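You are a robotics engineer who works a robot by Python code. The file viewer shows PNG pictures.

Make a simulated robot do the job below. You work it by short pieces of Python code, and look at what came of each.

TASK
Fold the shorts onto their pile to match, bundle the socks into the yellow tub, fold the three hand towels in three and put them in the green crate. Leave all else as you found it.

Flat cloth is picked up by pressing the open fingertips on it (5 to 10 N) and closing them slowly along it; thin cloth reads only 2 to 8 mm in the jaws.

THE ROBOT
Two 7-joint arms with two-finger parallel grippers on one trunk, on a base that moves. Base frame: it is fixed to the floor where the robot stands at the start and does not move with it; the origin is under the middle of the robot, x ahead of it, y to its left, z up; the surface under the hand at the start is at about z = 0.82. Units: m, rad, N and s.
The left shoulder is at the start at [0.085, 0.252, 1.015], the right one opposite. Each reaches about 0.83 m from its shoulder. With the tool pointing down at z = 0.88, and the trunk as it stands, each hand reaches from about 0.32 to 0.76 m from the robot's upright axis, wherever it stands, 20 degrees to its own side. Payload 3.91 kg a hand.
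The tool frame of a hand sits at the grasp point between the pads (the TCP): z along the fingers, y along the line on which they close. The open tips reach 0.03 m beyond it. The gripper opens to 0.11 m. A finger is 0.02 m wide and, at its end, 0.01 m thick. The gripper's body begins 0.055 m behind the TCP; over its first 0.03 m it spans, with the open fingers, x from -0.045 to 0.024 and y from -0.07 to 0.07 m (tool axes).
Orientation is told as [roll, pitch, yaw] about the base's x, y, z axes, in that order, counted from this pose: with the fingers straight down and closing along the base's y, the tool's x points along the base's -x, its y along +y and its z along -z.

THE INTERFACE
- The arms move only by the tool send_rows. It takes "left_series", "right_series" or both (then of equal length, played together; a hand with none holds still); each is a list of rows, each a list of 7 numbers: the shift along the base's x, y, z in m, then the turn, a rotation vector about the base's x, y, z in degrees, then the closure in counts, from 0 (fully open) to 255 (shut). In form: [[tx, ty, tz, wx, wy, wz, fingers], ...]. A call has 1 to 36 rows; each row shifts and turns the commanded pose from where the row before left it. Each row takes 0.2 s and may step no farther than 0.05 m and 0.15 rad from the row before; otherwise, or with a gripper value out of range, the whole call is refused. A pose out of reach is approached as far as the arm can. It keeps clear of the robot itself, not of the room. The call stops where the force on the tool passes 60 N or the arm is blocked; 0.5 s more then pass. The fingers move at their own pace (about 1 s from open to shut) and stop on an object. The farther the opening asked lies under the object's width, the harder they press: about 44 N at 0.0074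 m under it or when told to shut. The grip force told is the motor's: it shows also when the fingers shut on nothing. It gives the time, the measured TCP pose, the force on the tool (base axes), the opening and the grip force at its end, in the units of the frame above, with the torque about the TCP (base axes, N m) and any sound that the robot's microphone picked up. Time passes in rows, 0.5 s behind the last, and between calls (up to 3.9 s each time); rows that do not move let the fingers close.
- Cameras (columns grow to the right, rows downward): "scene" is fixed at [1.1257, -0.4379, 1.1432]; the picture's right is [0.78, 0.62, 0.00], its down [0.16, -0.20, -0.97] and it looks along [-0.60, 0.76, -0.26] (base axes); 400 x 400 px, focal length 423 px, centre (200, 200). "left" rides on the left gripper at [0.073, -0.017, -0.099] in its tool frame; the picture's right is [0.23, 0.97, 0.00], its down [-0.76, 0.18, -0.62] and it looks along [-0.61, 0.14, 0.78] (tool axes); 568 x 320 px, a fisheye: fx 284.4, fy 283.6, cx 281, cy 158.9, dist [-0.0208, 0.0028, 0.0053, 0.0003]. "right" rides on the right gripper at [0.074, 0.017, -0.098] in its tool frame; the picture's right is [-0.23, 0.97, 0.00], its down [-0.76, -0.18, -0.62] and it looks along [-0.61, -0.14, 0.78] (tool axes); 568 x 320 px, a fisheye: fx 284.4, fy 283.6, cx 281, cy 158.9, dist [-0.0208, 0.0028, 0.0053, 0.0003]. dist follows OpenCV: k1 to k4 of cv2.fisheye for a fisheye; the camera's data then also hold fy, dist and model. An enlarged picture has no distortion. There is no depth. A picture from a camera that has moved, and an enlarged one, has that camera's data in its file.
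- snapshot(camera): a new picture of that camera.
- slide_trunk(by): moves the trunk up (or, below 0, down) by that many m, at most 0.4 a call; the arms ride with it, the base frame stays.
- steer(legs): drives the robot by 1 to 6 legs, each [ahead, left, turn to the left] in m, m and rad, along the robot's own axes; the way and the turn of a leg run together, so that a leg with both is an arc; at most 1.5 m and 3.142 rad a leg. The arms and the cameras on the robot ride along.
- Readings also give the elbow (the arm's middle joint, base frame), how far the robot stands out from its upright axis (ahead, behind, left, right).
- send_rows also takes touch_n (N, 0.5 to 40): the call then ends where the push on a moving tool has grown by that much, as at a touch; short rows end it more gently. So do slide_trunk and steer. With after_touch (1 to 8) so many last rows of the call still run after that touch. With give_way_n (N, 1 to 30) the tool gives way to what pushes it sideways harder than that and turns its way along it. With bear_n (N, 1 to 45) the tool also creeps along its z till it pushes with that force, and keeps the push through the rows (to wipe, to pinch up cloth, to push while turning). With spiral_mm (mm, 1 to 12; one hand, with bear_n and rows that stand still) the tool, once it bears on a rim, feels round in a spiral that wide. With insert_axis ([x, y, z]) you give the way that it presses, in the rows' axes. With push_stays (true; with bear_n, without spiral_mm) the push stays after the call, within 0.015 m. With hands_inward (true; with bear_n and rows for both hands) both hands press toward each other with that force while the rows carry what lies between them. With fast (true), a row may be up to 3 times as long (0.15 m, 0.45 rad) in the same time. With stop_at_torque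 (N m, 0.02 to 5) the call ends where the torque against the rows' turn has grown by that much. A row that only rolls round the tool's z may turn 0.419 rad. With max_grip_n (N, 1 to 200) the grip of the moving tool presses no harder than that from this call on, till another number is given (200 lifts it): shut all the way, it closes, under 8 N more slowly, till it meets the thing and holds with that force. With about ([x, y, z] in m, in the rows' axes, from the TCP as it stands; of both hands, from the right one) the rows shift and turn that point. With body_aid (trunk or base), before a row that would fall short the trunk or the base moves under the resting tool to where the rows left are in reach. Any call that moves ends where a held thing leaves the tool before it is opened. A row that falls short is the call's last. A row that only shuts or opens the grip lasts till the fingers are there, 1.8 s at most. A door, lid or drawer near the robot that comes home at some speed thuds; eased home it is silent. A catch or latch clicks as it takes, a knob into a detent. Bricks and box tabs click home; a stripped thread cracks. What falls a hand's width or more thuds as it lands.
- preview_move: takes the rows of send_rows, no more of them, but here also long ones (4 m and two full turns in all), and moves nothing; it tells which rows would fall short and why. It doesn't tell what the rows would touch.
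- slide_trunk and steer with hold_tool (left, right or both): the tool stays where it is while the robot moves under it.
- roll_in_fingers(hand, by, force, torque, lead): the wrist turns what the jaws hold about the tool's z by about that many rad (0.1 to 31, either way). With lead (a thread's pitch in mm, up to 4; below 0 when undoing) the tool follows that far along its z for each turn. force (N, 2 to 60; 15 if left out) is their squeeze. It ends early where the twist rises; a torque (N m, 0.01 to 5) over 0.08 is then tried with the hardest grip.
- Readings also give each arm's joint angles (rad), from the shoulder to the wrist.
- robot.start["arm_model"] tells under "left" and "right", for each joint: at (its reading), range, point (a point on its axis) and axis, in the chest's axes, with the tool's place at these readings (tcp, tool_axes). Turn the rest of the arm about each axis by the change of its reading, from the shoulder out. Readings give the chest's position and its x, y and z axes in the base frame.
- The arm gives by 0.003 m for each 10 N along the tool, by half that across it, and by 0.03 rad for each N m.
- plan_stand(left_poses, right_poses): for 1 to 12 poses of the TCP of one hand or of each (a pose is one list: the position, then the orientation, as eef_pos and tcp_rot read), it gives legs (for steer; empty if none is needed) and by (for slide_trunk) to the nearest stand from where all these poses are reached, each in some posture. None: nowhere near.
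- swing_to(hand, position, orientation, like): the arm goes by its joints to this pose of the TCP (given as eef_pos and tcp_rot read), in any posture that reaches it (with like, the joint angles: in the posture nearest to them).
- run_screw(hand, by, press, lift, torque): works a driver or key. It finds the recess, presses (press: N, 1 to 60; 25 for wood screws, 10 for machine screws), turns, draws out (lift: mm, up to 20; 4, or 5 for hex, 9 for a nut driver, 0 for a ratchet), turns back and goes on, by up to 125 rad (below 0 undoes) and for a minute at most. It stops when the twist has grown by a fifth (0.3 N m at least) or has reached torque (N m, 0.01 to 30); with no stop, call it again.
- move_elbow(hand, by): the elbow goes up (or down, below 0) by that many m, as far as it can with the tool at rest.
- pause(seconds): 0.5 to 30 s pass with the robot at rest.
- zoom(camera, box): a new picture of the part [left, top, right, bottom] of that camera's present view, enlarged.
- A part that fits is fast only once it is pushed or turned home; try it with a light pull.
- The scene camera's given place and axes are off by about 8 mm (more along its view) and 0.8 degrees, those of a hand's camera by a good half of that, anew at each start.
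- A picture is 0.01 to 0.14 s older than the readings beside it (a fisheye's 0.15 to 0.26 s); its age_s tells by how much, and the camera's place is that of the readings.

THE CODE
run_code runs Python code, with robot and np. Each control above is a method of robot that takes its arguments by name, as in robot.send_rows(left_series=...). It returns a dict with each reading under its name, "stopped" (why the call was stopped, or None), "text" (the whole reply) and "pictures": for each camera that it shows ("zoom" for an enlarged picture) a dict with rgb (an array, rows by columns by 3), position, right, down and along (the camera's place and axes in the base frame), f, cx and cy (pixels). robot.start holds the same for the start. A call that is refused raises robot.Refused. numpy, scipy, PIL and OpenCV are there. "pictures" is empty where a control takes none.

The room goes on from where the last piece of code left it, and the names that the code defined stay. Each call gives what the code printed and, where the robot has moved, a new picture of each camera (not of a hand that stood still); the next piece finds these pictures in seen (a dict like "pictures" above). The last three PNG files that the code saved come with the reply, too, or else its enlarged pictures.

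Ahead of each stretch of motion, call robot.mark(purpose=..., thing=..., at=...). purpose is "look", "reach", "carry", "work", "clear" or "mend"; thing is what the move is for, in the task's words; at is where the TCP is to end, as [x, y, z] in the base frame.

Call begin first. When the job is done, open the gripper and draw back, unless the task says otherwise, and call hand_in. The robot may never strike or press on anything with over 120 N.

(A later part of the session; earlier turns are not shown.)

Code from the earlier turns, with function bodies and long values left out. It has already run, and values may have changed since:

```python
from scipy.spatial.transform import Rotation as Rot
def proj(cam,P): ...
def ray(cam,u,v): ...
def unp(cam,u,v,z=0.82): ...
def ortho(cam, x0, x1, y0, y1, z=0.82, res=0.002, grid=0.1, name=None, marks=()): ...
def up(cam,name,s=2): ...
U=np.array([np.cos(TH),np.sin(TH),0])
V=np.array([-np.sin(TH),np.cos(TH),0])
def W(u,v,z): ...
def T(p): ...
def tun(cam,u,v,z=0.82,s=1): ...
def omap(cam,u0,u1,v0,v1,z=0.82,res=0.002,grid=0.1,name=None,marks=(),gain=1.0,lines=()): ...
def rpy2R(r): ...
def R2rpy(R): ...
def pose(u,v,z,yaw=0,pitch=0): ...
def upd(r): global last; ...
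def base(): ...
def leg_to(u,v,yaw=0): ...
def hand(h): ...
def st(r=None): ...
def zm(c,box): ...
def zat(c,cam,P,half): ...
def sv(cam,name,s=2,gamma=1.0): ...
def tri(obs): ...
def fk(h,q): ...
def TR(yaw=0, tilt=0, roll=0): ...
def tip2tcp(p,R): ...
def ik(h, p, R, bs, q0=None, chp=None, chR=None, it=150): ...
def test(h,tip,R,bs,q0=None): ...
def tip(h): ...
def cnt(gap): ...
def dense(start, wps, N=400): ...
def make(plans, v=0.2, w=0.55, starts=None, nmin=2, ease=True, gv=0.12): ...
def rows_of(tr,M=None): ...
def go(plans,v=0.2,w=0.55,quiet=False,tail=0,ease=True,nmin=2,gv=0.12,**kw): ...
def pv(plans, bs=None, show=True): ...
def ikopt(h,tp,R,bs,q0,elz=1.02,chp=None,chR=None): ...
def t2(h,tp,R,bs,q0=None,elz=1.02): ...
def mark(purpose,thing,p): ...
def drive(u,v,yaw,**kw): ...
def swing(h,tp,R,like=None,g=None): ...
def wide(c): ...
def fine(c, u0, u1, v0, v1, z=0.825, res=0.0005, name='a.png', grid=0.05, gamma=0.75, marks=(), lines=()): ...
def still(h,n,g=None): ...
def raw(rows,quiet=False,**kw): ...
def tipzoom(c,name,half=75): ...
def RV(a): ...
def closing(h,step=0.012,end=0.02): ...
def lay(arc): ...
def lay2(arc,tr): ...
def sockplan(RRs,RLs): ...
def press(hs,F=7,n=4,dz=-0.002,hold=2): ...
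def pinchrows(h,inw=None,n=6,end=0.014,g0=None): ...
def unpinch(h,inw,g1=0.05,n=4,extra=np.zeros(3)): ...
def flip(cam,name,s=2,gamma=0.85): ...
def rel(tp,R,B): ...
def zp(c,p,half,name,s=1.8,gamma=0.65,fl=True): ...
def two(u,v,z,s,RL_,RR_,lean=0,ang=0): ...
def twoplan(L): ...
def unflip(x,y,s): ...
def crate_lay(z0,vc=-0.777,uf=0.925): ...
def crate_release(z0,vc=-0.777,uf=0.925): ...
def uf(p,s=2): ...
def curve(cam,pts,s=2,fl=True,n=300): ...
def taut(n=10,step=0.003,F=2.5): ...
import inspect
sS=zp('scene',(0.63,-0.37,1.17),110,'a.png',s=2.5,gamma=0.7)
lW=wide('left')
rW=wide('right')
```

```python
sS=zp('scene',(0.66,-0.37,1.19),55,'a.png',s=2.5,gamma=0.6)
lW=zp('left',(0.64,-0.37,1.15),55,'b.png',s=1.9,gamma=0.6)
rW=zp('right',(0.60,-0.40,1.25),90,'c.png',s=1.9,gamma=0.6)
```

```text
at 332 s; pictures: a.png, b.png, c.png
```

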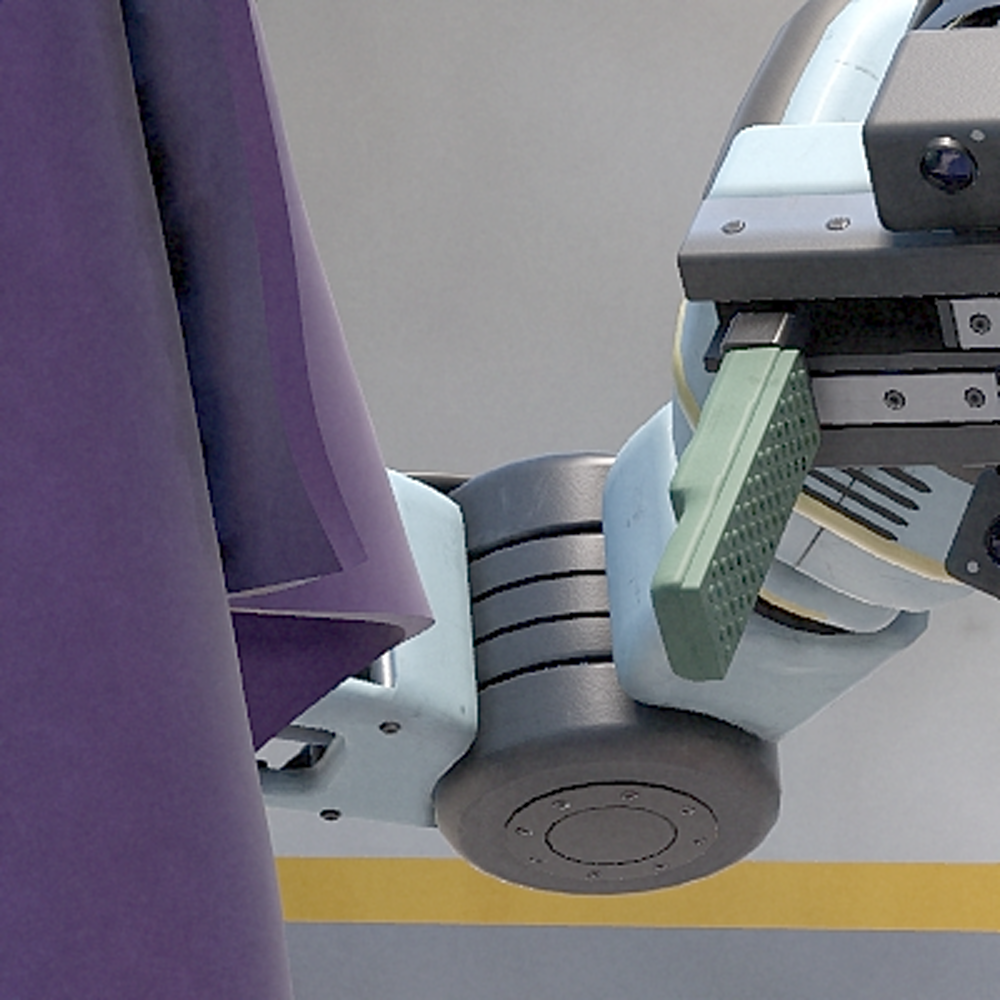

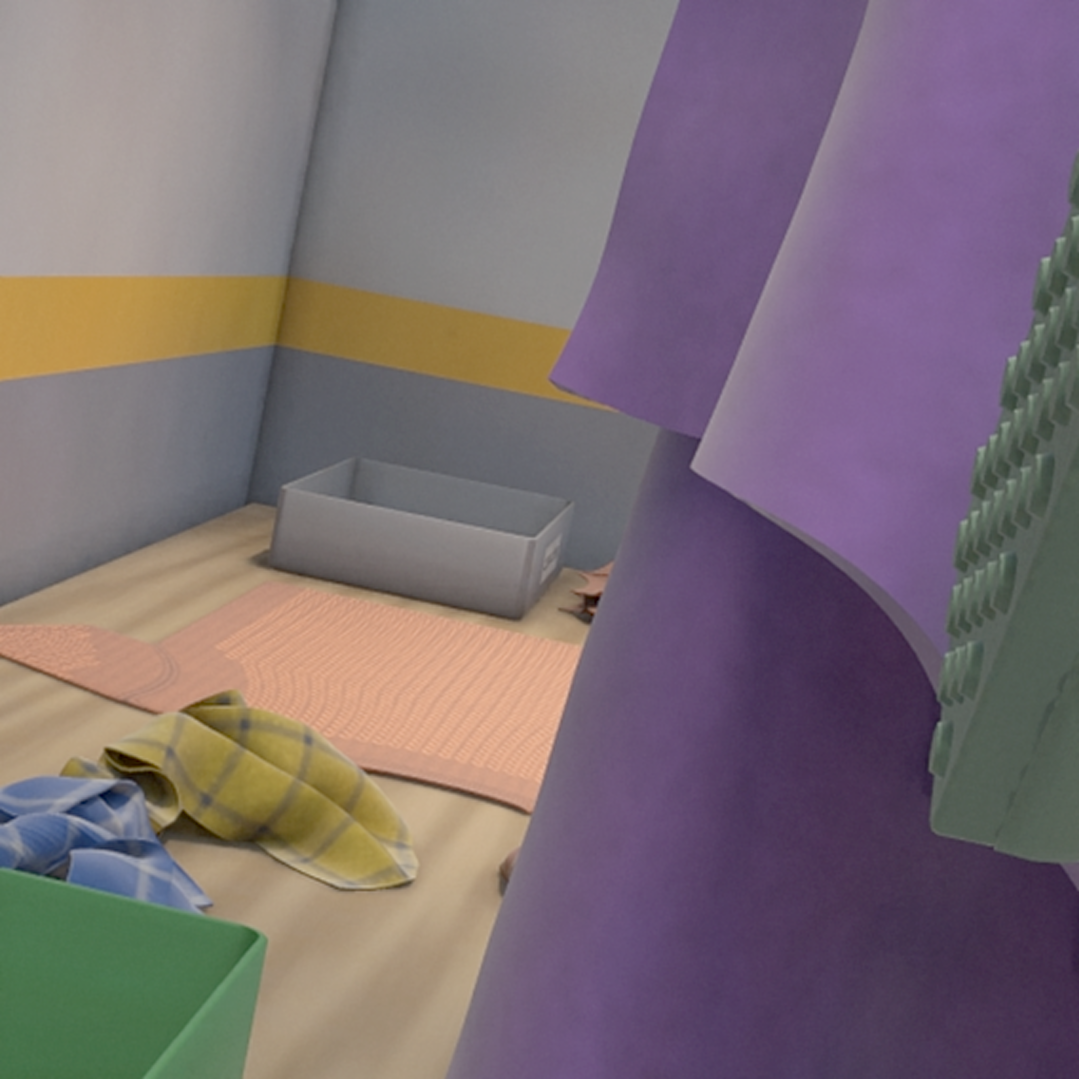

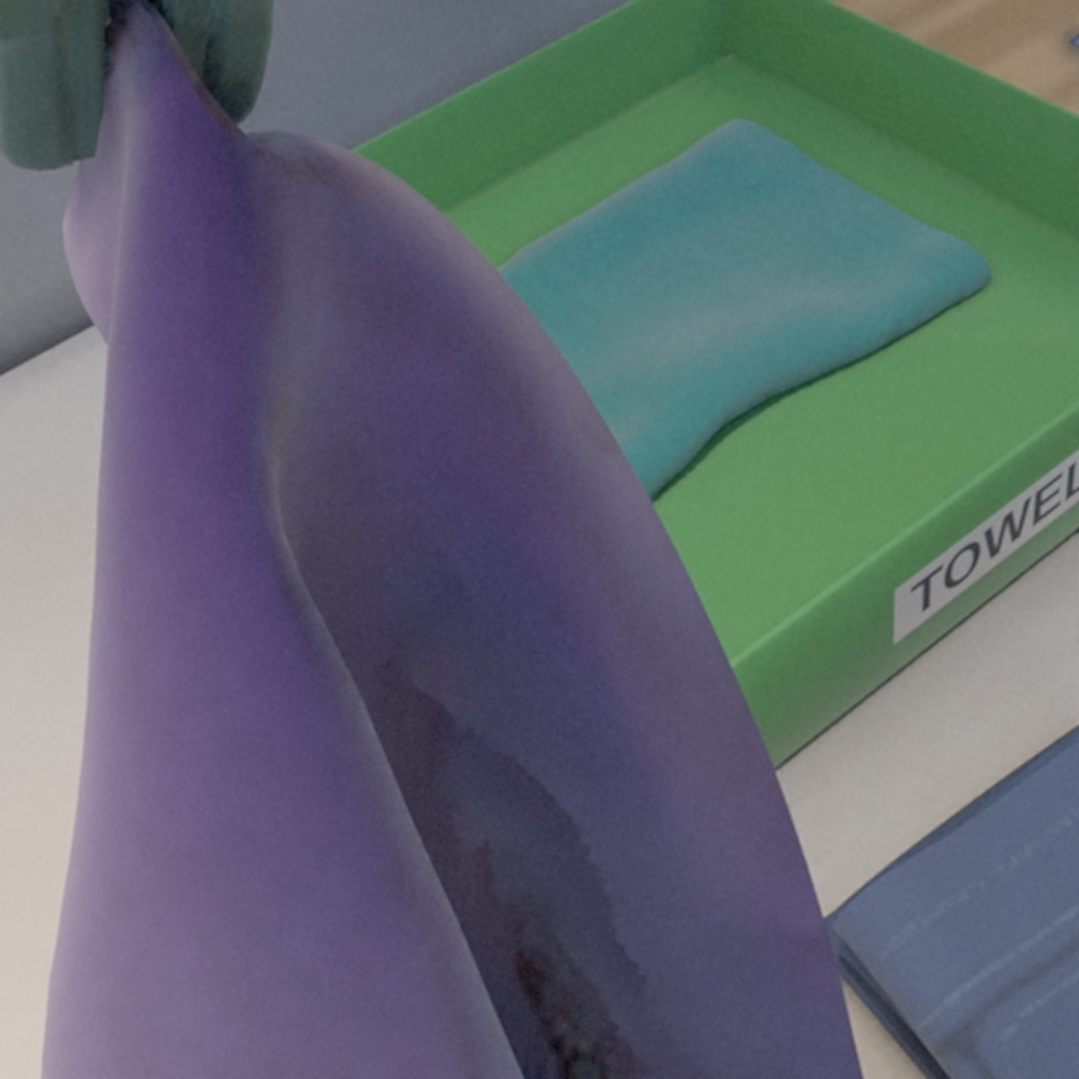

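```python
print('corner',tri([(sS,367/2.5,568/2.5),(lW,*uf((550,381),1.9))]))
print('bulge',tri([(sS,433/2.5,622/2.5),(lW,*uf((692,468),1.9))]))
# epipolar matching of edge points
def epi(ca,pa,cb,pts):
    best=None
    P=np.array(pts,float); 
    for i in range(len(P)-1):
        for t in np.linspace(0,1,40):
            q=P[i]*(1-t)+P[i+1]*t
            X,e=tri([(ca,*pa),(cb,*q)])
            if best is None or e[0]<best[1][0]: best=(X,e,q)
    return best
Ledge=[uf(p,1.9) for p in [(550,381),(590,290),(615,210),(640,110),(680,0)]]
for p in [(367,568),(330,450),(308,330),(280,200),(250,40)]:
    print('edge',p,epi(sS,(p[0]/2.5,p[1]/2.5),lW,Ledge))
Lb=[uf(p,1.9) for p in [(550,381),(610,410),(700,438)]]
for p in [(330,577),(280,587),(230,597)]:
    print('bottom',p,epi(sS,(p[0]/2.5,p[1]/2.5),lW,Lb))
Lbul=[uf(p,1.9) for p in [(692,468),(760,300),(820,130),(868,0)]]
for p in [(433,622),(390,480),(330,290),(280,130)]:
    print('bul',p,epi(sS,(p[0]/2.5,p[1]/2.5),lW,Lbul))
print(tip('right')[0],tip('left')[0])
# cross-check: left fingertip as seen from scene
for s in (1,-1):
    p,R=tip('left'); q=p+s*0.035*R[:,1]; print(q, proj(sS,W(*q))*2.5)
```

```text
corner (array([ 0.6401, -0.3687,  1.17  ]), array([0.0008, 0.0008]))
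bulge (array([ 0.6172, -0.3025,  1.167 ]), array([0.0001, 0.0001]))
edge (367, 568) (array([ 0.6397, -0.368 ,  1.1707]), array([0.0001, 0.0001]), array([276.36707152, 372.38596491]))
edge (330, 450) (array([ 0.6368, -0.3708,  1.1848]), array([0., 0.]), array([254.77462888, 424.00539811]))
edge (308, 330) (array([ 0.6355, -0.3726,  1.1987]), array([0.0001, 0.0001]), array([239.92982456, 475.01754386]))
edge (280, 200) (array([ 0.6342, -0.3755,  1.2135]), array([0., 0.]), array([224.14035088, 529.40350877]))
edge (250, 40) (array([ 0.6344, -0.3847,  1.2275]), array([0.0029, 0.0029]), array([210.10526316, 568.        ]))
bottom (330, 577) (array([ 0.6412, -0.3811,  1.1687]), array([0.0003, 0.0003]), array([278.52631579, 367.47368421]))
bottom (280, 587) (array([ 0.6417, -0.3953,  1.1672]), array([0., 0.]), array([276.09716599, 366.29959514]))
bottom (230, 597) (array([ 0.6386, -0.402 ,  1.1658]), array([0., 0.]), array([263.951417 , 360.4291498]))
bul (433, 622) (array([ 0.6172, -0.3025,  1.167 ]), array([0.0001, 0.0001]), array([203.78947368, 321.68421053]))
bul (390, 480) (array([ 0.6133, -0.3064,  1.1862]), array([0.0001, 0.0001]), array([168.91767881, 407.83805668]))
bul (330, 290) (array([ 0.6094, -0.3143,  1.2109]), array([0.0001, 0.0001]), array([129.94331984, 517.12280702]))
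bul (280, 130) (array([ 0.6087, -0.3284,  1.2267]), array([0.0032, 0.0032]), array([111.15789474, 568.        ]))
[ 0.62693187 -0.38807418  1.39021745] [ 0.63025641 -0.15336594  1.16959874]
[ 0.6652445  -0.15245264  1.16959874] [1052.16773584  639.02766768]
[ 0.59526833 -0.15427924  1.16959874] [680.76610556 642.70598576]
at 332 s; pictures: none, as the robot has not moved
```

```python
RG=TR(-100,80)
plan={'left':[((0.652,-0.26,1.185),TR(-97,72),cnt(0.035)),((0.6495,-0.333,1.190),RG,cnt(0.028))]}
t=pv({'left':plan['left']+[((0.639,-0.392,1.183),RG)]})
if 'every row' in t:
    mark('reach','hand towels',(0.645,-0.362,1.188))
    go(plan,v=0.13,w=0.5)
    sS=zp('scene',(0.64,-0.36,1.19),45,'a.png',s=2.5,gamma=0.6)
    lW=zp('left',(0.64,-0.365,1.18),70,'b.png',s=1.9,gamma=0.6)
```

```text
every row is in reach
NOTE ["left joints allow a turn about the tool's z of: [2.094, -4.363]"]
rows 9
t 334.3 stopped None base [ 0.155 -0.277 -0.012] trunk [-0.474, 0.04]
left [ 0.6546 -0.3044  1.1949] rpy [  -0.1  -80.  -100. ] F [ 0.5 -0.8 -0.3] gap 0.0273 gf 0.1 elbow [0.49 0.08 1.11] q [ 1.43  0.41 -0.89  1.53  2.16 -1.04 -0.91]
right [ 0.612  -0.3879  1.416 ] rpy [  8.5 -28.9 -17.8] F [ 0.5 -0.8 -0.8] gap 0.0048 gf 43.9 elbow [ 0.42 -0.64  1.43] q [ 2.58  0.42 -1.41  1.51 -1.4   1.83 -1.75]
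at 334 s; pictures: scene, left, a.png, b.png
```

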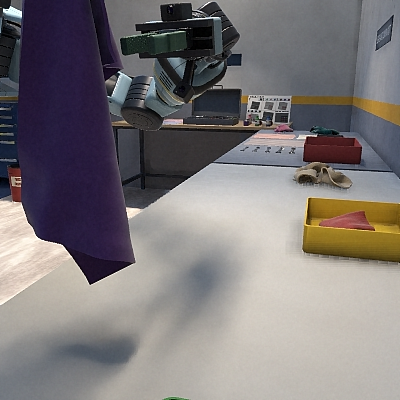

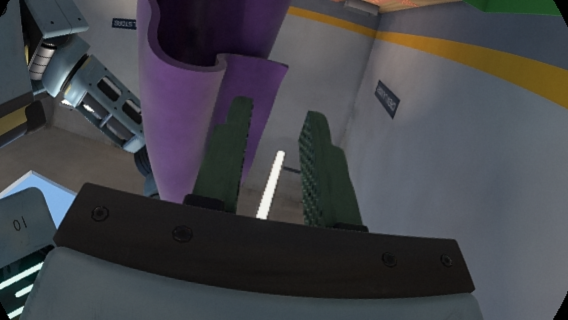

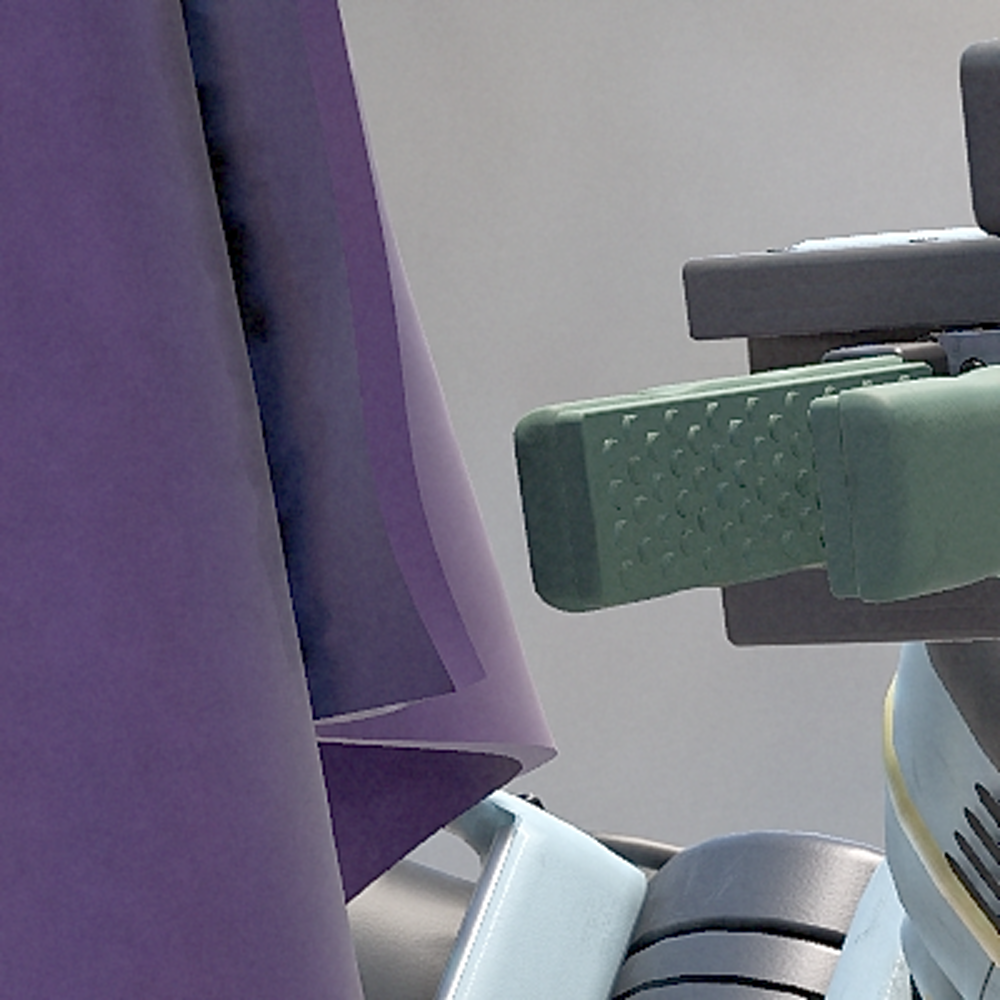

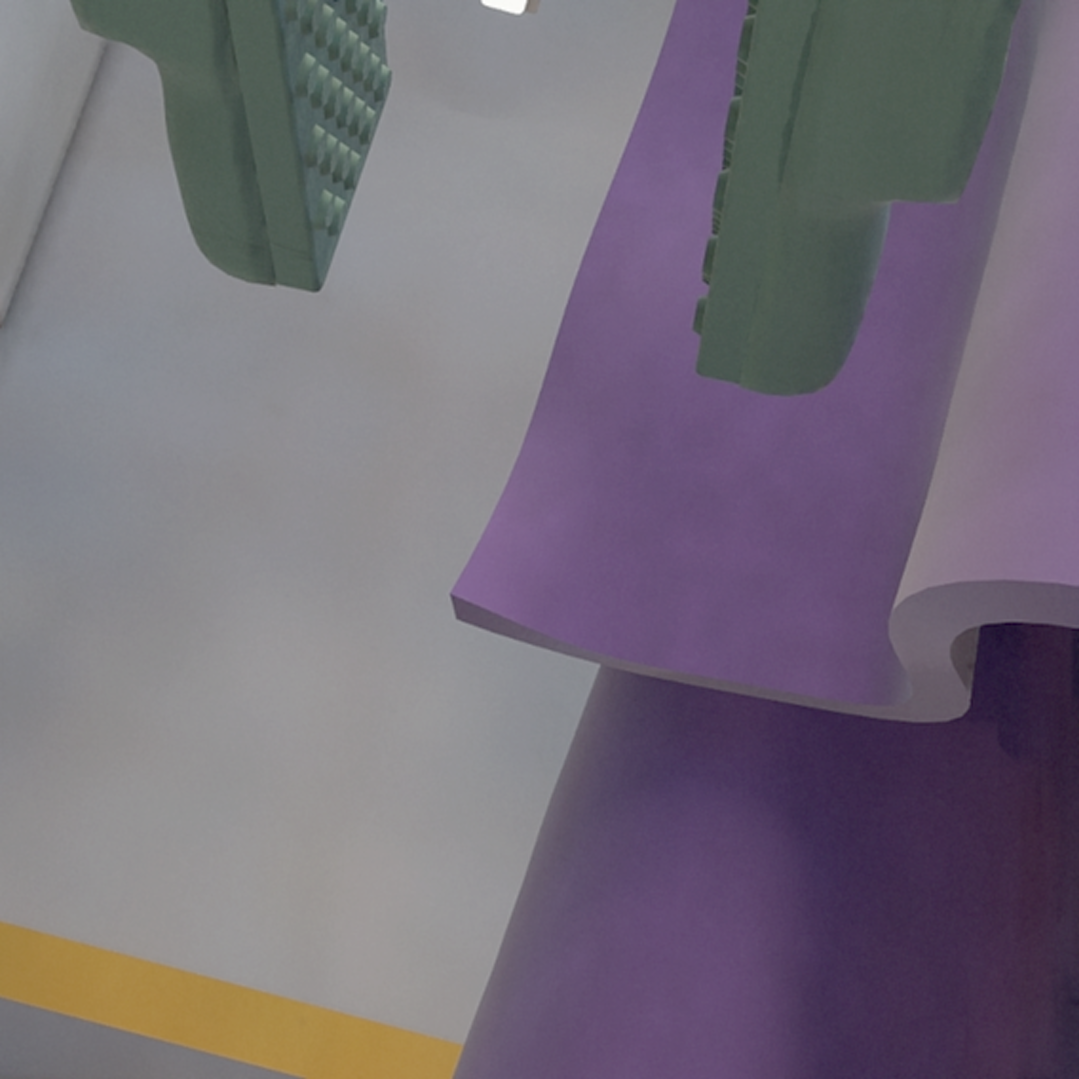

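```python
print('corner',tri([(sS,485/2.5,677/2.5),(lW,*uf((452,595),1.9))]), tri([(sS,455/2.5,692/2.5),(lW,*uf((456,618),1.9))]))
for xs,ys in [(315,722),(280,728),(250,733)]:
    print('apex',xs,tri([(sS,xs/2.5,ys/2.5),(lW,*uf((945,718),1.9))]))
for q in [(600,665),(750,693),(850,712)]:
    print(q,tri([(sS,315/2.5,720/2.5),(lW,*uf(q,1.9))]))
print(T(lW['position']))
w=wide('left'); 
l2=zp('left',(0.61,-0.34,1.165),110,'b.png',s=1.9,gamma=0.6)
p,R=tip('left')
for s in (1,-1):
    for k in (1,-1):
        q=p+s*0.0137*R[:,1]+k*0.01*R[:,0]; print(q.round(4), (568-proj(lW,W(*q)))*1.9, proj(sS,W(*q))*2.5)
```

```text
corner (array([ 0.6445, -0.3751,  1.1711]), array([0.0004, 0.0004])) (array([ 0.6433, -0.3793,  1.1697]), array([0.0001, 0.0001]))
apex 315 (array([ 0.608 , -0.3439,  1.1676]), array([0.0015, 0.0015]))
apex 280 (array([ 0.6063, -0.3484,  1.1675]), array([0.0007, 0.0007]))
apex 250 (array([ 0.6049, -0.3523,  1.1675]), array([0., 0.]))
(600, 665) (array([ 0.6286, -0.381 ,  1.1681]), array([0.0009, 0.0009]))
(750, 693) (array([ 0.6186, -0.3631,  1.1677]), array([0.0005, 0.0005]))
(850, 712) (array([ 0.6128, -0.3528,  1.1675]), array([0.0013, 0.0013]))
[ 0.65702788 -0.19281051  1.1408    ]
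[ 0.6632 -0.3342  1.1798] [295.29411195 327.25277392] [806.9435783  615.23448286]
[ 0.6626 -0.3376  1.1995] [367.53802585 111.05298715] [783.21564798 419.24250598]
[ 0.6363 -0.3294  1.1798] [655.69267116 403.74826462] [598.62824877 622.85727724]
[ 0.6357 -0.3328  1.1995] [700.94280285 175.87709451] [572.15926999 431.39155476]
at 334 s; pictures: b.png
```

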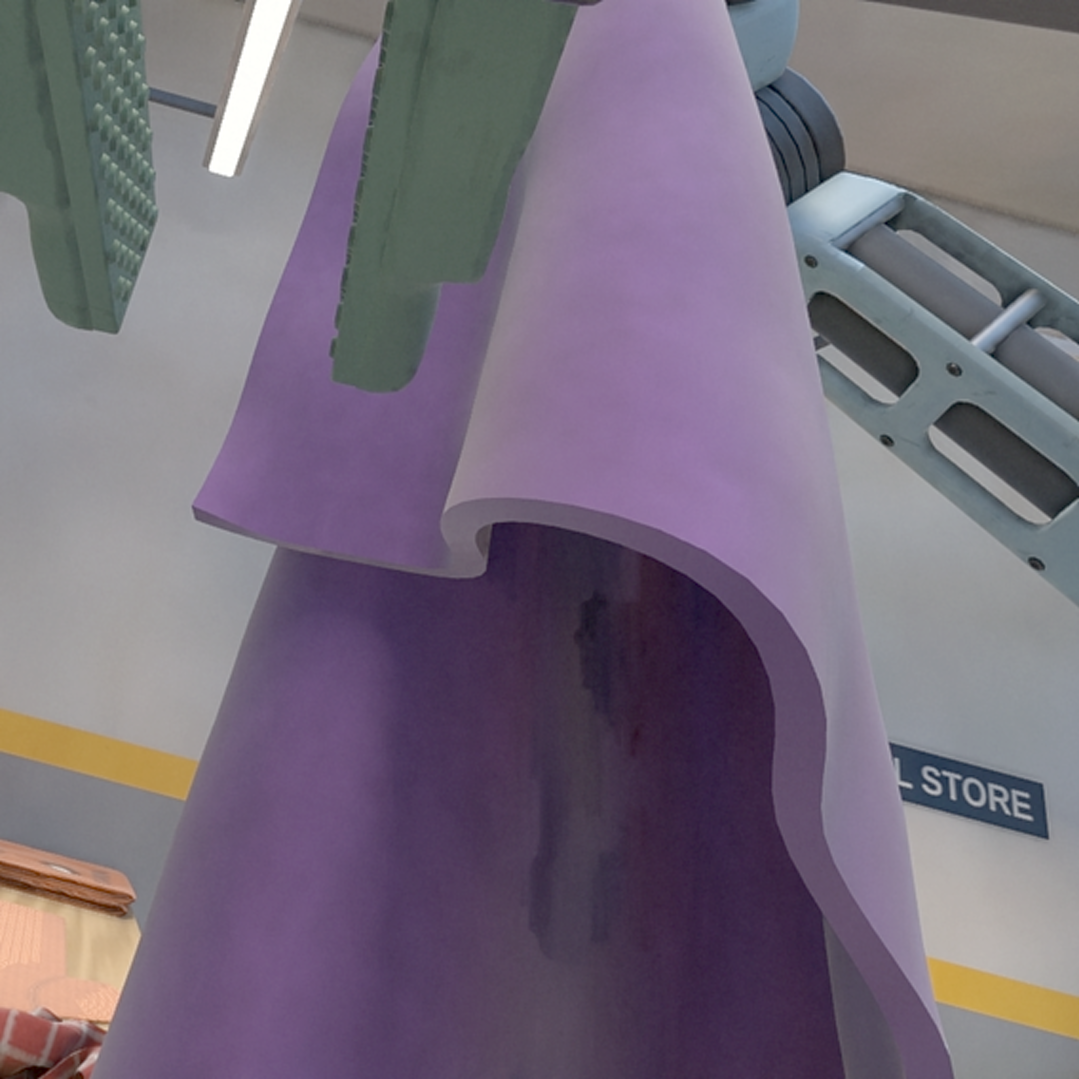

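```python
pR,RR=tip('right')
def Z(a): return Rot.from_euler('z',a,degrees=True).as_matrix()
for a in (60,75,90,105):
    for P in [(0.60,-0.37,1.39),(0.56,-0.35,1.39)]:
        t=pv({'right':[(P,Z(a)@RR)]},show=False); print(a,P,t[:230].replace('\n',' | '))
for y in (-115,-130,-145):
    t=pv({'left':[((0.62,-0.34,1.185),TR(y,80))]},show=False); print(y,t[:200].replace('\n',' | '))
print([ (j['range']) for j in robot.start['arm_model']['right']['joints']] if 'joints' in robot.start['arm_model']['right'] else robot.start['arm_model']['right'].keys())
```

```text
60 (0.6, -0.37, 1.39) every row is in reach
60 (0.56, -0.35, 1.39) every row is in reach
75 (0.6, -0.37, 1.39) every row is in reach
75 (0.56, -0.35, 1.39) every row is in reach
90 (0.6, -0.37, 1.39) right hand would fall short: row 1 (row 1: joint 6, 7 at its end (1 is at the shoulder); short by 0.001 m and 0.157 rad; another posture of the arm reaches the last pose; with body_aid the robot looks for a place from which the ro
90 (0.56, -0.35, 1.39) every row is in reach
105 (0.6, -0.37, 1.39) right hand would fall short: row 1 (row 1: joint 6, 7 at its end (1 is at the shoulder); short by 0.001 m and 0.436 rad; another posture of the arm reaches the last pose; with body_aid the robot looks for a place from which the ro
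105 (0.56, -0.35, 1.39) right hand would fall short: row 1 (row 1: joint 6, 7 at its end (1 is at the shoulder); short by 0.007 m and 0.297 rad; another posture of the arm reaches the last pose; with body_aid the robot looks for a place from which the ro
-115 every row is in reach
-130 every row is in reach
-145 every row is in reach
dict_keys(['at', 'range', 'point', 'axis', 'slides', 'tcp', 'tool_axes'])
at 334 s; pictures: scene
```

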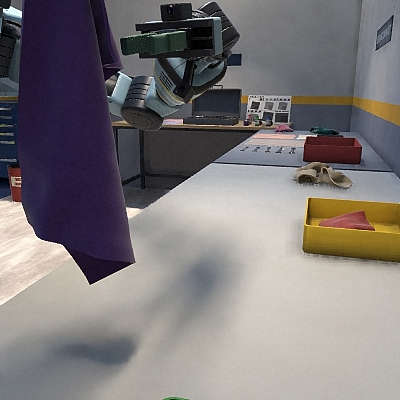

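```python
RG=TR(-122,80)
plan={'right':[((0.57,-0.36,1.39),Z(85)@RR)],'left':[((0.594,-0.292,1.188),RG,cnt(0.030))]}
if 'every row' in pv(plan):
    mark('work','hand towels',(0.57,-0.375,1.416))
    go(plan,v=0.1,w=0.45,tail=4)
    sS=zp('scene',(0.57,-0.33,1.19),45,'a.png',s=2.5,gamma=0.6)
    lW=zp('left',(0.56,-0.345,1.18),90,'b.png',s=1.9,gamma=0.6)
```

```text
every row is in reach
Traceback (most recent call last):
  File "code95", line 5, in <module>
    mark('work','hand towels',(0.57,-0.375,1.416))
    ~~~~^^^^^^^^^^^^^^^^^^^^^^^^^^^^^^^^^^^^^^^^^^
  File "code15", line 2, in mark
    def mark(purpose,thing,p): robot.mark(purpose=purpose,thing=thing,at=[float(x) for x in W(*p)])
                                                                                            ~^^^^
  File "code6", line 5, in W
    def W(u,v,z): return U*u+V*v+Z*z
                                 ~^~
TypeError: unsupported operand type(s) for *: 'function' and 'float'
at 334 s; pictures: scene
```

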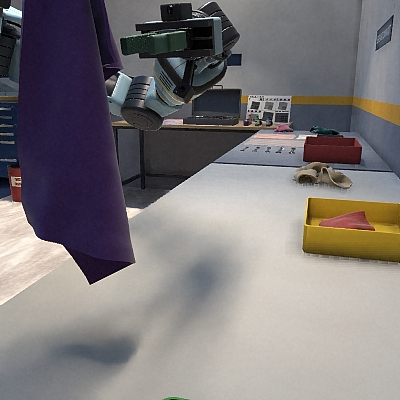

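```python
def RZ(a): return Rot.from_euler('z',a,degrees=True).as_matrix()
Z=np.array([0,0,1.])
print(U,V,W(0.5,0.1,1.0),T(W(0.5,0.1,1.0)))
plan={'right':[((0.57,-0.36,1.39),RZ(85)@RR)],'left':[((0.594,-0.292,1.188),RG,cnt(0.030))]}
if 'every row' in pv(plan):
    mark('work','hand towels',(0.57,-0.375,1.416))
    go(plan,v=0.1,w=0.45,tail=4)
    sS=zp('scene',(0.57,-0.33,1.19),45,'a.png',s=2.5,gamma=0.6)
    lW=zp('left',(0.56,-0.345,1.18),90,'b.png',s=1.9,gamma=0.6)
```

```text
[0.92387953 0.38268343 0.        ] [-0.38268343  0.92387953  0.        ] [0.42367142 0.28372967 1.        ] [0.5 0.1 1. ]
every row is in reach
NOTE ['left_mean force: [-0.17, -0.91, -0.7]', 'right_mean force: [1.02, -0.2, -0.85]', "left joints allow a turn about the tool's z of: [2.094, -4.363]", "right joints allow a turn about the tool's z of: [6.283, 0.0]"]
rows 22
t 338.9 stopped None base [ 0.156 -0.277 -0.012] trunk [-0.474, 0.04]
left [ 0.6095 -0.2663  1.1934] rpy [   0.3  -80.  -122. ] F [-0.4 -0.8 -0.6] gap 0.0303 gf 0.1 elbow [0.49 0.08 1.1 ] q [ 1.42  0.38 -0.83  1.44  2.35 -1.44 -1.07]
right [ 0.5691 -0.375   1.416 ] rpy [  8.5 -29.   67.3] F [ 0.9 -0.7 -0.9] gap 0.0045 gf 44.7 elbow [ 0.48 -0.65  1.34] q [ 2.2   0.43 -0.86  1.44 -1.14  1.9  -3.01]
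at 340 s; pictures: scene, right, left, a.png, b.png
```

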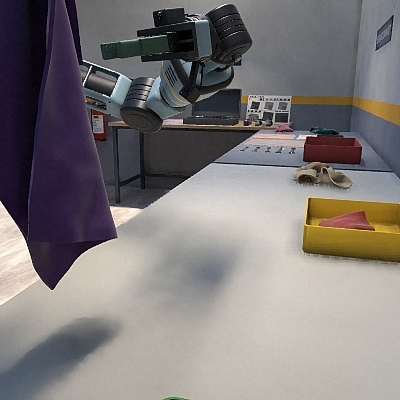

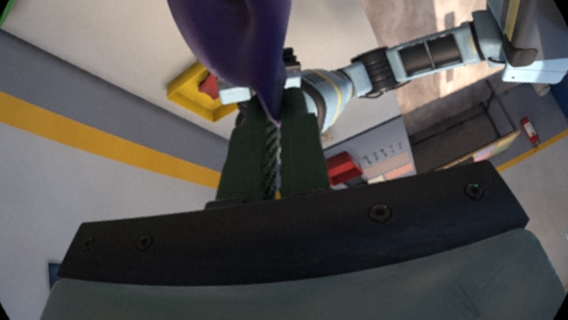

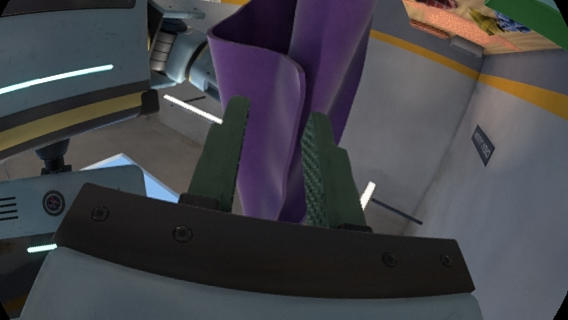

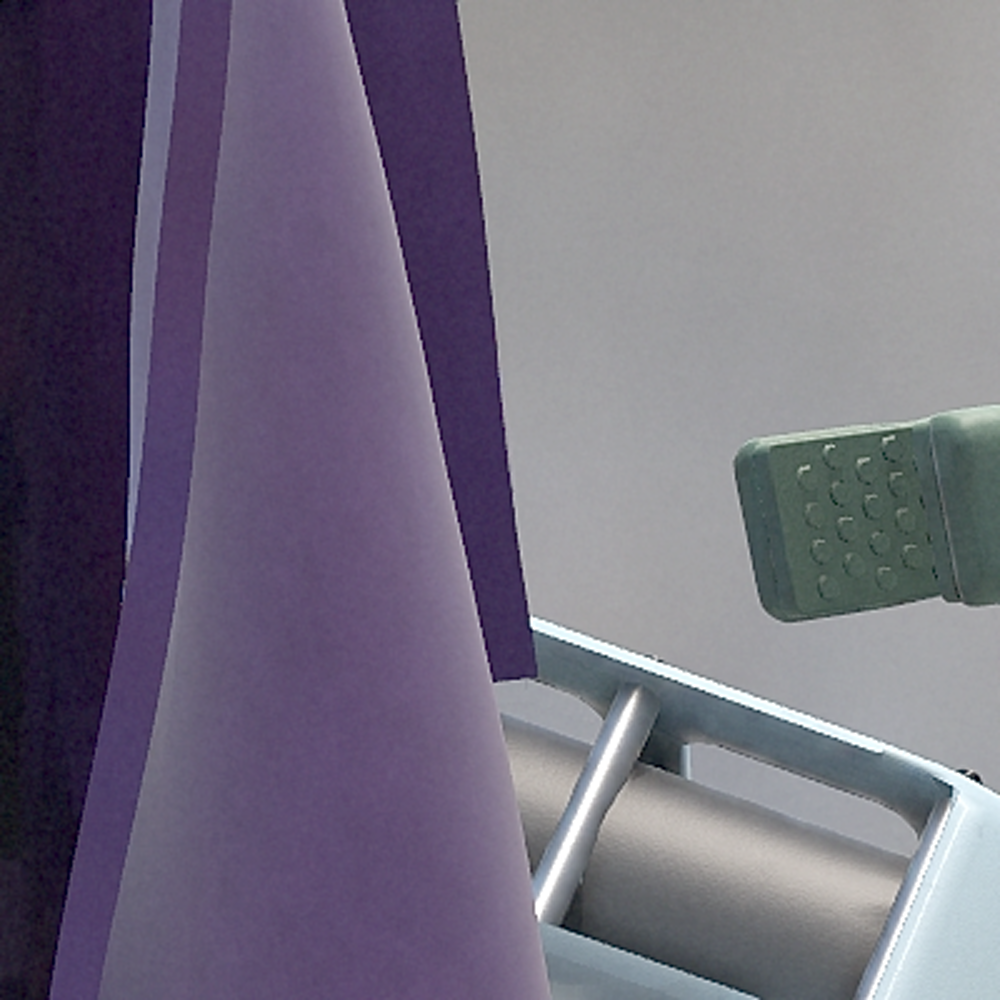

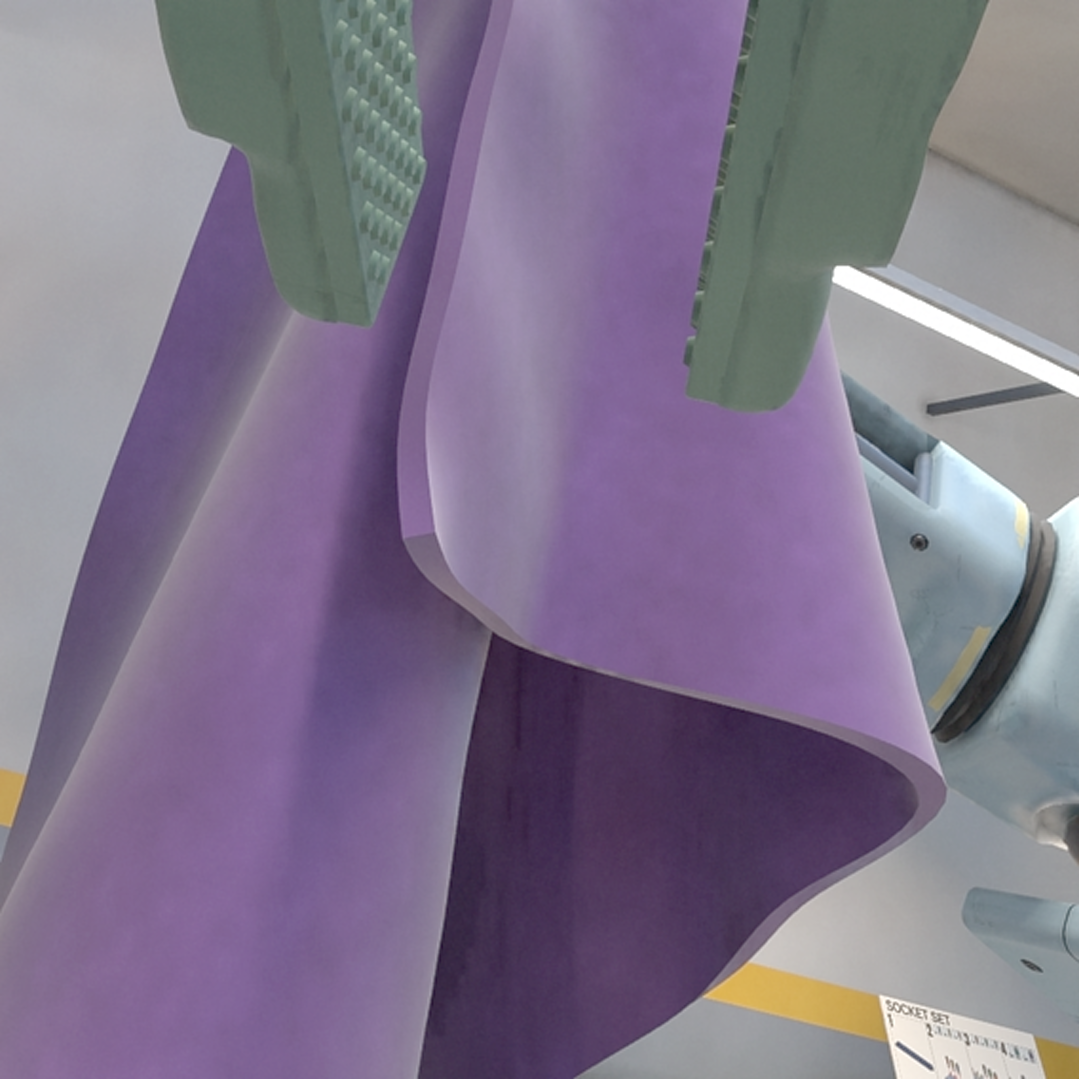

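```python
p,R=tip('left'); print(p)
for s in (1,-1):
    for k in (1,-1):
        q=p+s*0.01515*R[:,1]+k*0.01*R[:,0]; print(q.round(4), ((568-proj(lW,W(*q)))*1.9).round(), (proj(sS,W(*q))*2.5).round())
for dx,dy,sx,sy in [(0,0,0,0),(-25,22,0,0)]:
    c,e=tri([(sS,(537+sx)/2.5,(677+sy)/2.5),(lW,*uf((420+dx,537+dy),1.9))]); print('corner',c,e,'tool',(R.T@(c-p)).round(4))
    c,e=tri([(sS,(515+sx)/2.5,(520+sy)/2.5),(lW,*uf((420+dx,370+dy),1.9))]); print('up',c,e,'tool',(R.T@(c-p)).round(4))
cam=T(lW['position'])
for q in [(500,635),(600,668),(945,790),(490,640),(400,640)]:
    d=T(ray(lW,*uf((q[0]-25,q[1]+22),1.9))); 
    print(q,[ (R.T@(cam+d*s-p)).round(3) for s in (0.22,0.24,0.26)])
```

```text
[ 0.59394363 -0.29143691  1.18818284]
[ 0.6077 -0.2979  1.1783] [355. 354.] [933. 618.]
[ 0.6059 -0.3009  1.198 ] [411. 190.] [899. 441.]
[ 0.582  -0.282   1.1783] [658. 418.] [802. 630.]
[ 0.5801 -0.2849  1.198 ] [691. 245.] [767. 459.]
corner [ 0.5786 -0.339   1.1707] [0.0006 0.0006] tool [0.0088 0.012  0.0508]
up [ 0.5816 -0.3441  1.1896] [0.0034 0.0034] tool [-0.0103  0.0172  0.0503]
corner [ 0.5801 -0.3422  1.1691] [0.0009 0.0009] tool [0.01   0.0149 0.053 ]
up [ 0.5832 -0.348   1.188 ] [0.002 0.002] tool [-0.0092  0.0206  0.053 ]
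(500, 635) [array([0.012, 0.005, 0.082]), array([0.007, 0.007, 0.101]), array([0.001, 0.009, 0.12 ])]
(600, 668) [array([ 0.013, -0.01 ,  0.083]), array([ 0.007, -0.009,  0.102]), array([ 0.002, -0.009,  0.121])]
(945, 790) [array([ 0.018, -0.057,  0.081]), array([ 0.013, -0.061,  0.1  ]), array([ 0.008, -0.065,  0.119])]
(490, 640) [array([0.013, 0.006, 0.082]), array([0.008, 0.008, 0.101]), array([0.002, 0.01 , 0.12 ])]
(400, 640) [array([0.016, 0.018, 0.081]), array([0.011, 0.021, 0.1  ]), array([0.006, 0.025, 0.119])]
at 340 s; pictures: none, as the robot has not moved
```

```python
plan={'left':[(p+R@np.array([-0.003,0.016,0.035]),RG,cnt(0.027)),(p+R@np.array([-0.003,0.016,0.058]),RG,cnt(0.027)),(p+R@np.array([-0.003,0.012,0.077]),RG,cnt(0.024))]}
if 'every row' in pv(plan):
    mark('reach','hand towels',tuple(p+R@np.array([-0.003,0.012,0.047])))
    go(plan,v=0.07,w=0.45,quiet=True)
    raw({'left':[[0,0,0,0,0,0,255]]})
    sS=zp('scene',(0.57,-0.33,1.19),45,'a.png',s=2.5,gamma=0.6)
    lW=zp('left',tuple(tip('left')[0]),90,'b.png',s=1.9,gamma=0.6)
```

```text
every row is in reach
NOTE ["left joints allow a turn about the tool's z of: [2.094, -4.363]"]
NOTE ['left_mean force: [-0.17, -0.76, -0.62]', 'right_mean force: [1.25, -0.08, -0.88]', "left joints allow a turn about the tool's z of: [2.094, -4.363]"]
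t 342.0 stopped None base [ 0.155 -0.277 -0.012] trunk [-0.474, 0.04]
left [ 0.5796 -0.3385  1.1836] rpy [   0.   -80.1 -121.8] F [-0.4 -0.7 -0.5] gap 0.0036 gf 44.3 elbow [0.5  0.04 1.09] q [ 1.41  0.27 -0.9   1.51  2.27 -1.29 -1.03]
right [ 0.5689 -0.375   1.4161] rpy [  8.5 -29.   67.3] F [ 1.2 -0.6 -0.9] gap 0.0045 gf 44.6 elbow [ 0.48 -0.65  1.34] q [ 2.2   0.43 -0.86  1.44 -1.14  1.9  -3.01]
tips {'left': array([ 0.564 , -0.3636,  1.1784])}
at 343 s; pictures: scene, left, a.png, b.png
```

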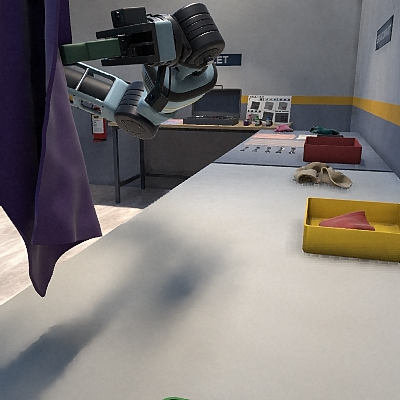

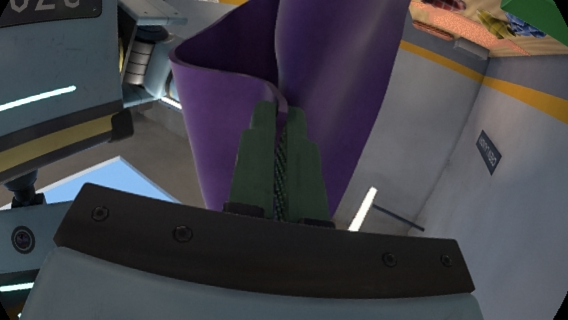

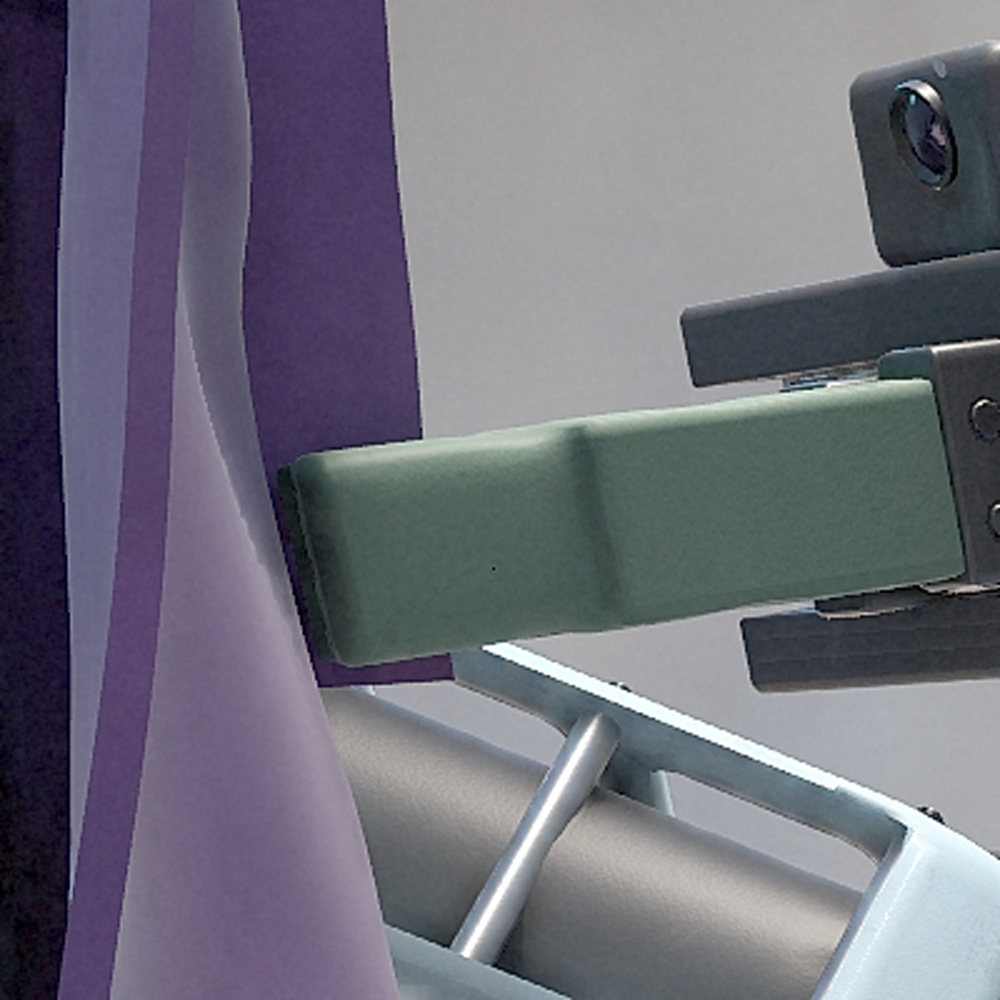

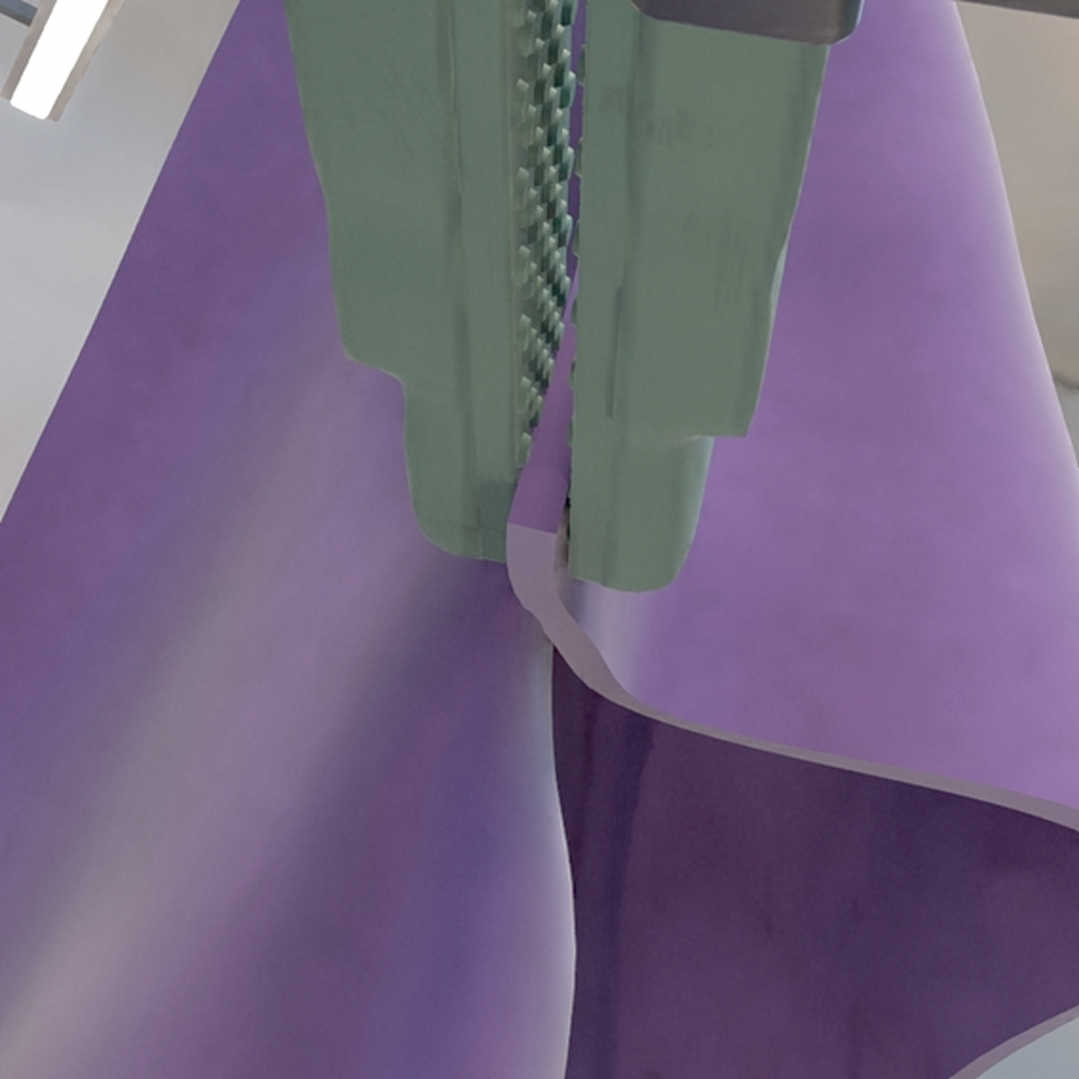

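```python
QL2=TR(-90,12)
for yw,tl in [(70,22),(60,22),(50,20),(40,15)]:
    QR2=TR(yw,tl)
    L=[(0.66,-0.30,1.345,0.215,QL2,QR2,22,0),(0.705,-0.30,1.295,0.215,QL2,QR2,22,0),(0.545,-0.30,1.128,0.215,QL2,QR2,8,0),(0.695,-0.30,1.025,0.215,QL2,QR2,14,0),(0.815,-0.30,0.842,0.215,QL2,QR2,14,0)]
    print(yw,pv(twoplan(L),show=False)[:600])
```

```text
70 right hand would fall short: row 1, 2, 3, 4, 5 (row 1: joint 6, 7 at its end (1 is at the shoulder); short by 0.087 m and 0.436 rad; another posture of the arm reaches the last pose; with body_aid the robot looks for a place from which the rows are in reach)
60 right hand would fall short: row 1, 2, 3, 5 (row 1: joint 6, 7 at its end (1 is at the shoulder); short by 0.07 m and 0.367 rad; another posture of the arm reaches the last pose; with body_aid the robot looks for a place from which the rows are in reach)
50 right hand would fall short: row 5 (row 5: joint 7 at its end (1 is at the shoulder); short by 0.011 m and 0.0 rad; another posture of the arm reaches the last pose; with body_aid the robot looks for a place from which the rows are in reach)
40 every row is in reach
at 346 s; pictures: scene
```

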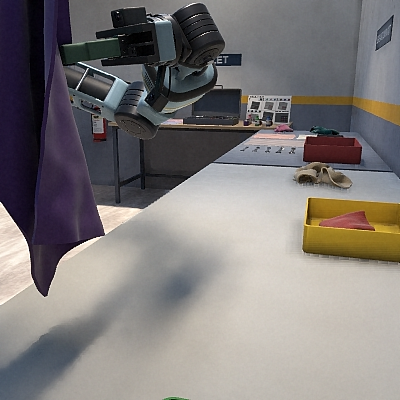

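```python
QR2=TR(43,17)
e=two(0.66,-0.30,1.345,0.21,QL2,QR2,22,0)
plan={'left':[((0.585,-0.29,1.195),TR(-112,62)),((0.615,-0.232,1.245),RV(8)@TR(-102,42)),e[0]],
      'right':[((0.585,-0.372,1.39),RV(6)@TR(60,26)),((0.612,-0.385,1.385),RV(12)@TR(53,23)),e[1]]}
if 'every row' in pv(plan):
    mark('work','hand towels',(0.65,-0.19,1.37))
    go(plan,v=0.13,w=0.5,quiet=True)
    S=taut(n=10,step=0.0025,F=2.0)
    sS=zm('scene',[0,0,300,300]); sv(sS,'a.png',2.5,0.7)
    flip(wide('left'),'b.png',1.9,0.7); flip(wide('right'),'c.png',1.9,0.7)
```

```text
every row is in reach
NOTE ["left joints allow a turn about the tool's z of: [2.443, -3.491]", "right joints allow a turn about the tool's z of: [5.76, -0.175]"]
NOTE ["left joints allow a turn about the tool's z of: [2.443, -3.491]", "right joints allow a turn about the tool's z of: [5.76, -0.175]", "stopped in row 2 (left hand): the force on the tool changed by as much as was asked; the commanded pose now lies on the row's line, as far along as the tool got"]
t 350.6 stopped stopped in row 2 (left hand): the force on the tool changed by as much as was asked; the commanded pose now lies on the row's line, as far along as the tool got base [ 0.155 -0.277 -0.012] trunk [-0.475, 0.039]
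left [ 0.6488 -0.1905  1.3727] rpy [ 22.1 -11.  -94.7] F [ 0.7 -4.5 -0.2] gap 0.0027 gf 43.8 elbow [0.47 0.08 1.37] q [ 2.3   0.41 -1.19  1.44  1.69 -1.81 -0.48]
right [ 0.6429 -0.4087  1.3693] rpy [-17.2 -32.9  51. ] F [0.8 3.8 0.2] gap 0.0045 gf 43.6 elbow [ 0.46 -0.69  1.34] q [ 2.24  0.57 -1.13  1.7  -1.61  1.72 -2.79]
tips {'left': array([ 0.6596, -0.1967,  1.3454]), 'right': array([ 0.6596, -0.4022,  1.3452])}
spacing 0.20552046886510844
at 353 s; pictures: scene, right, left, a.png, b.png, c.png
```

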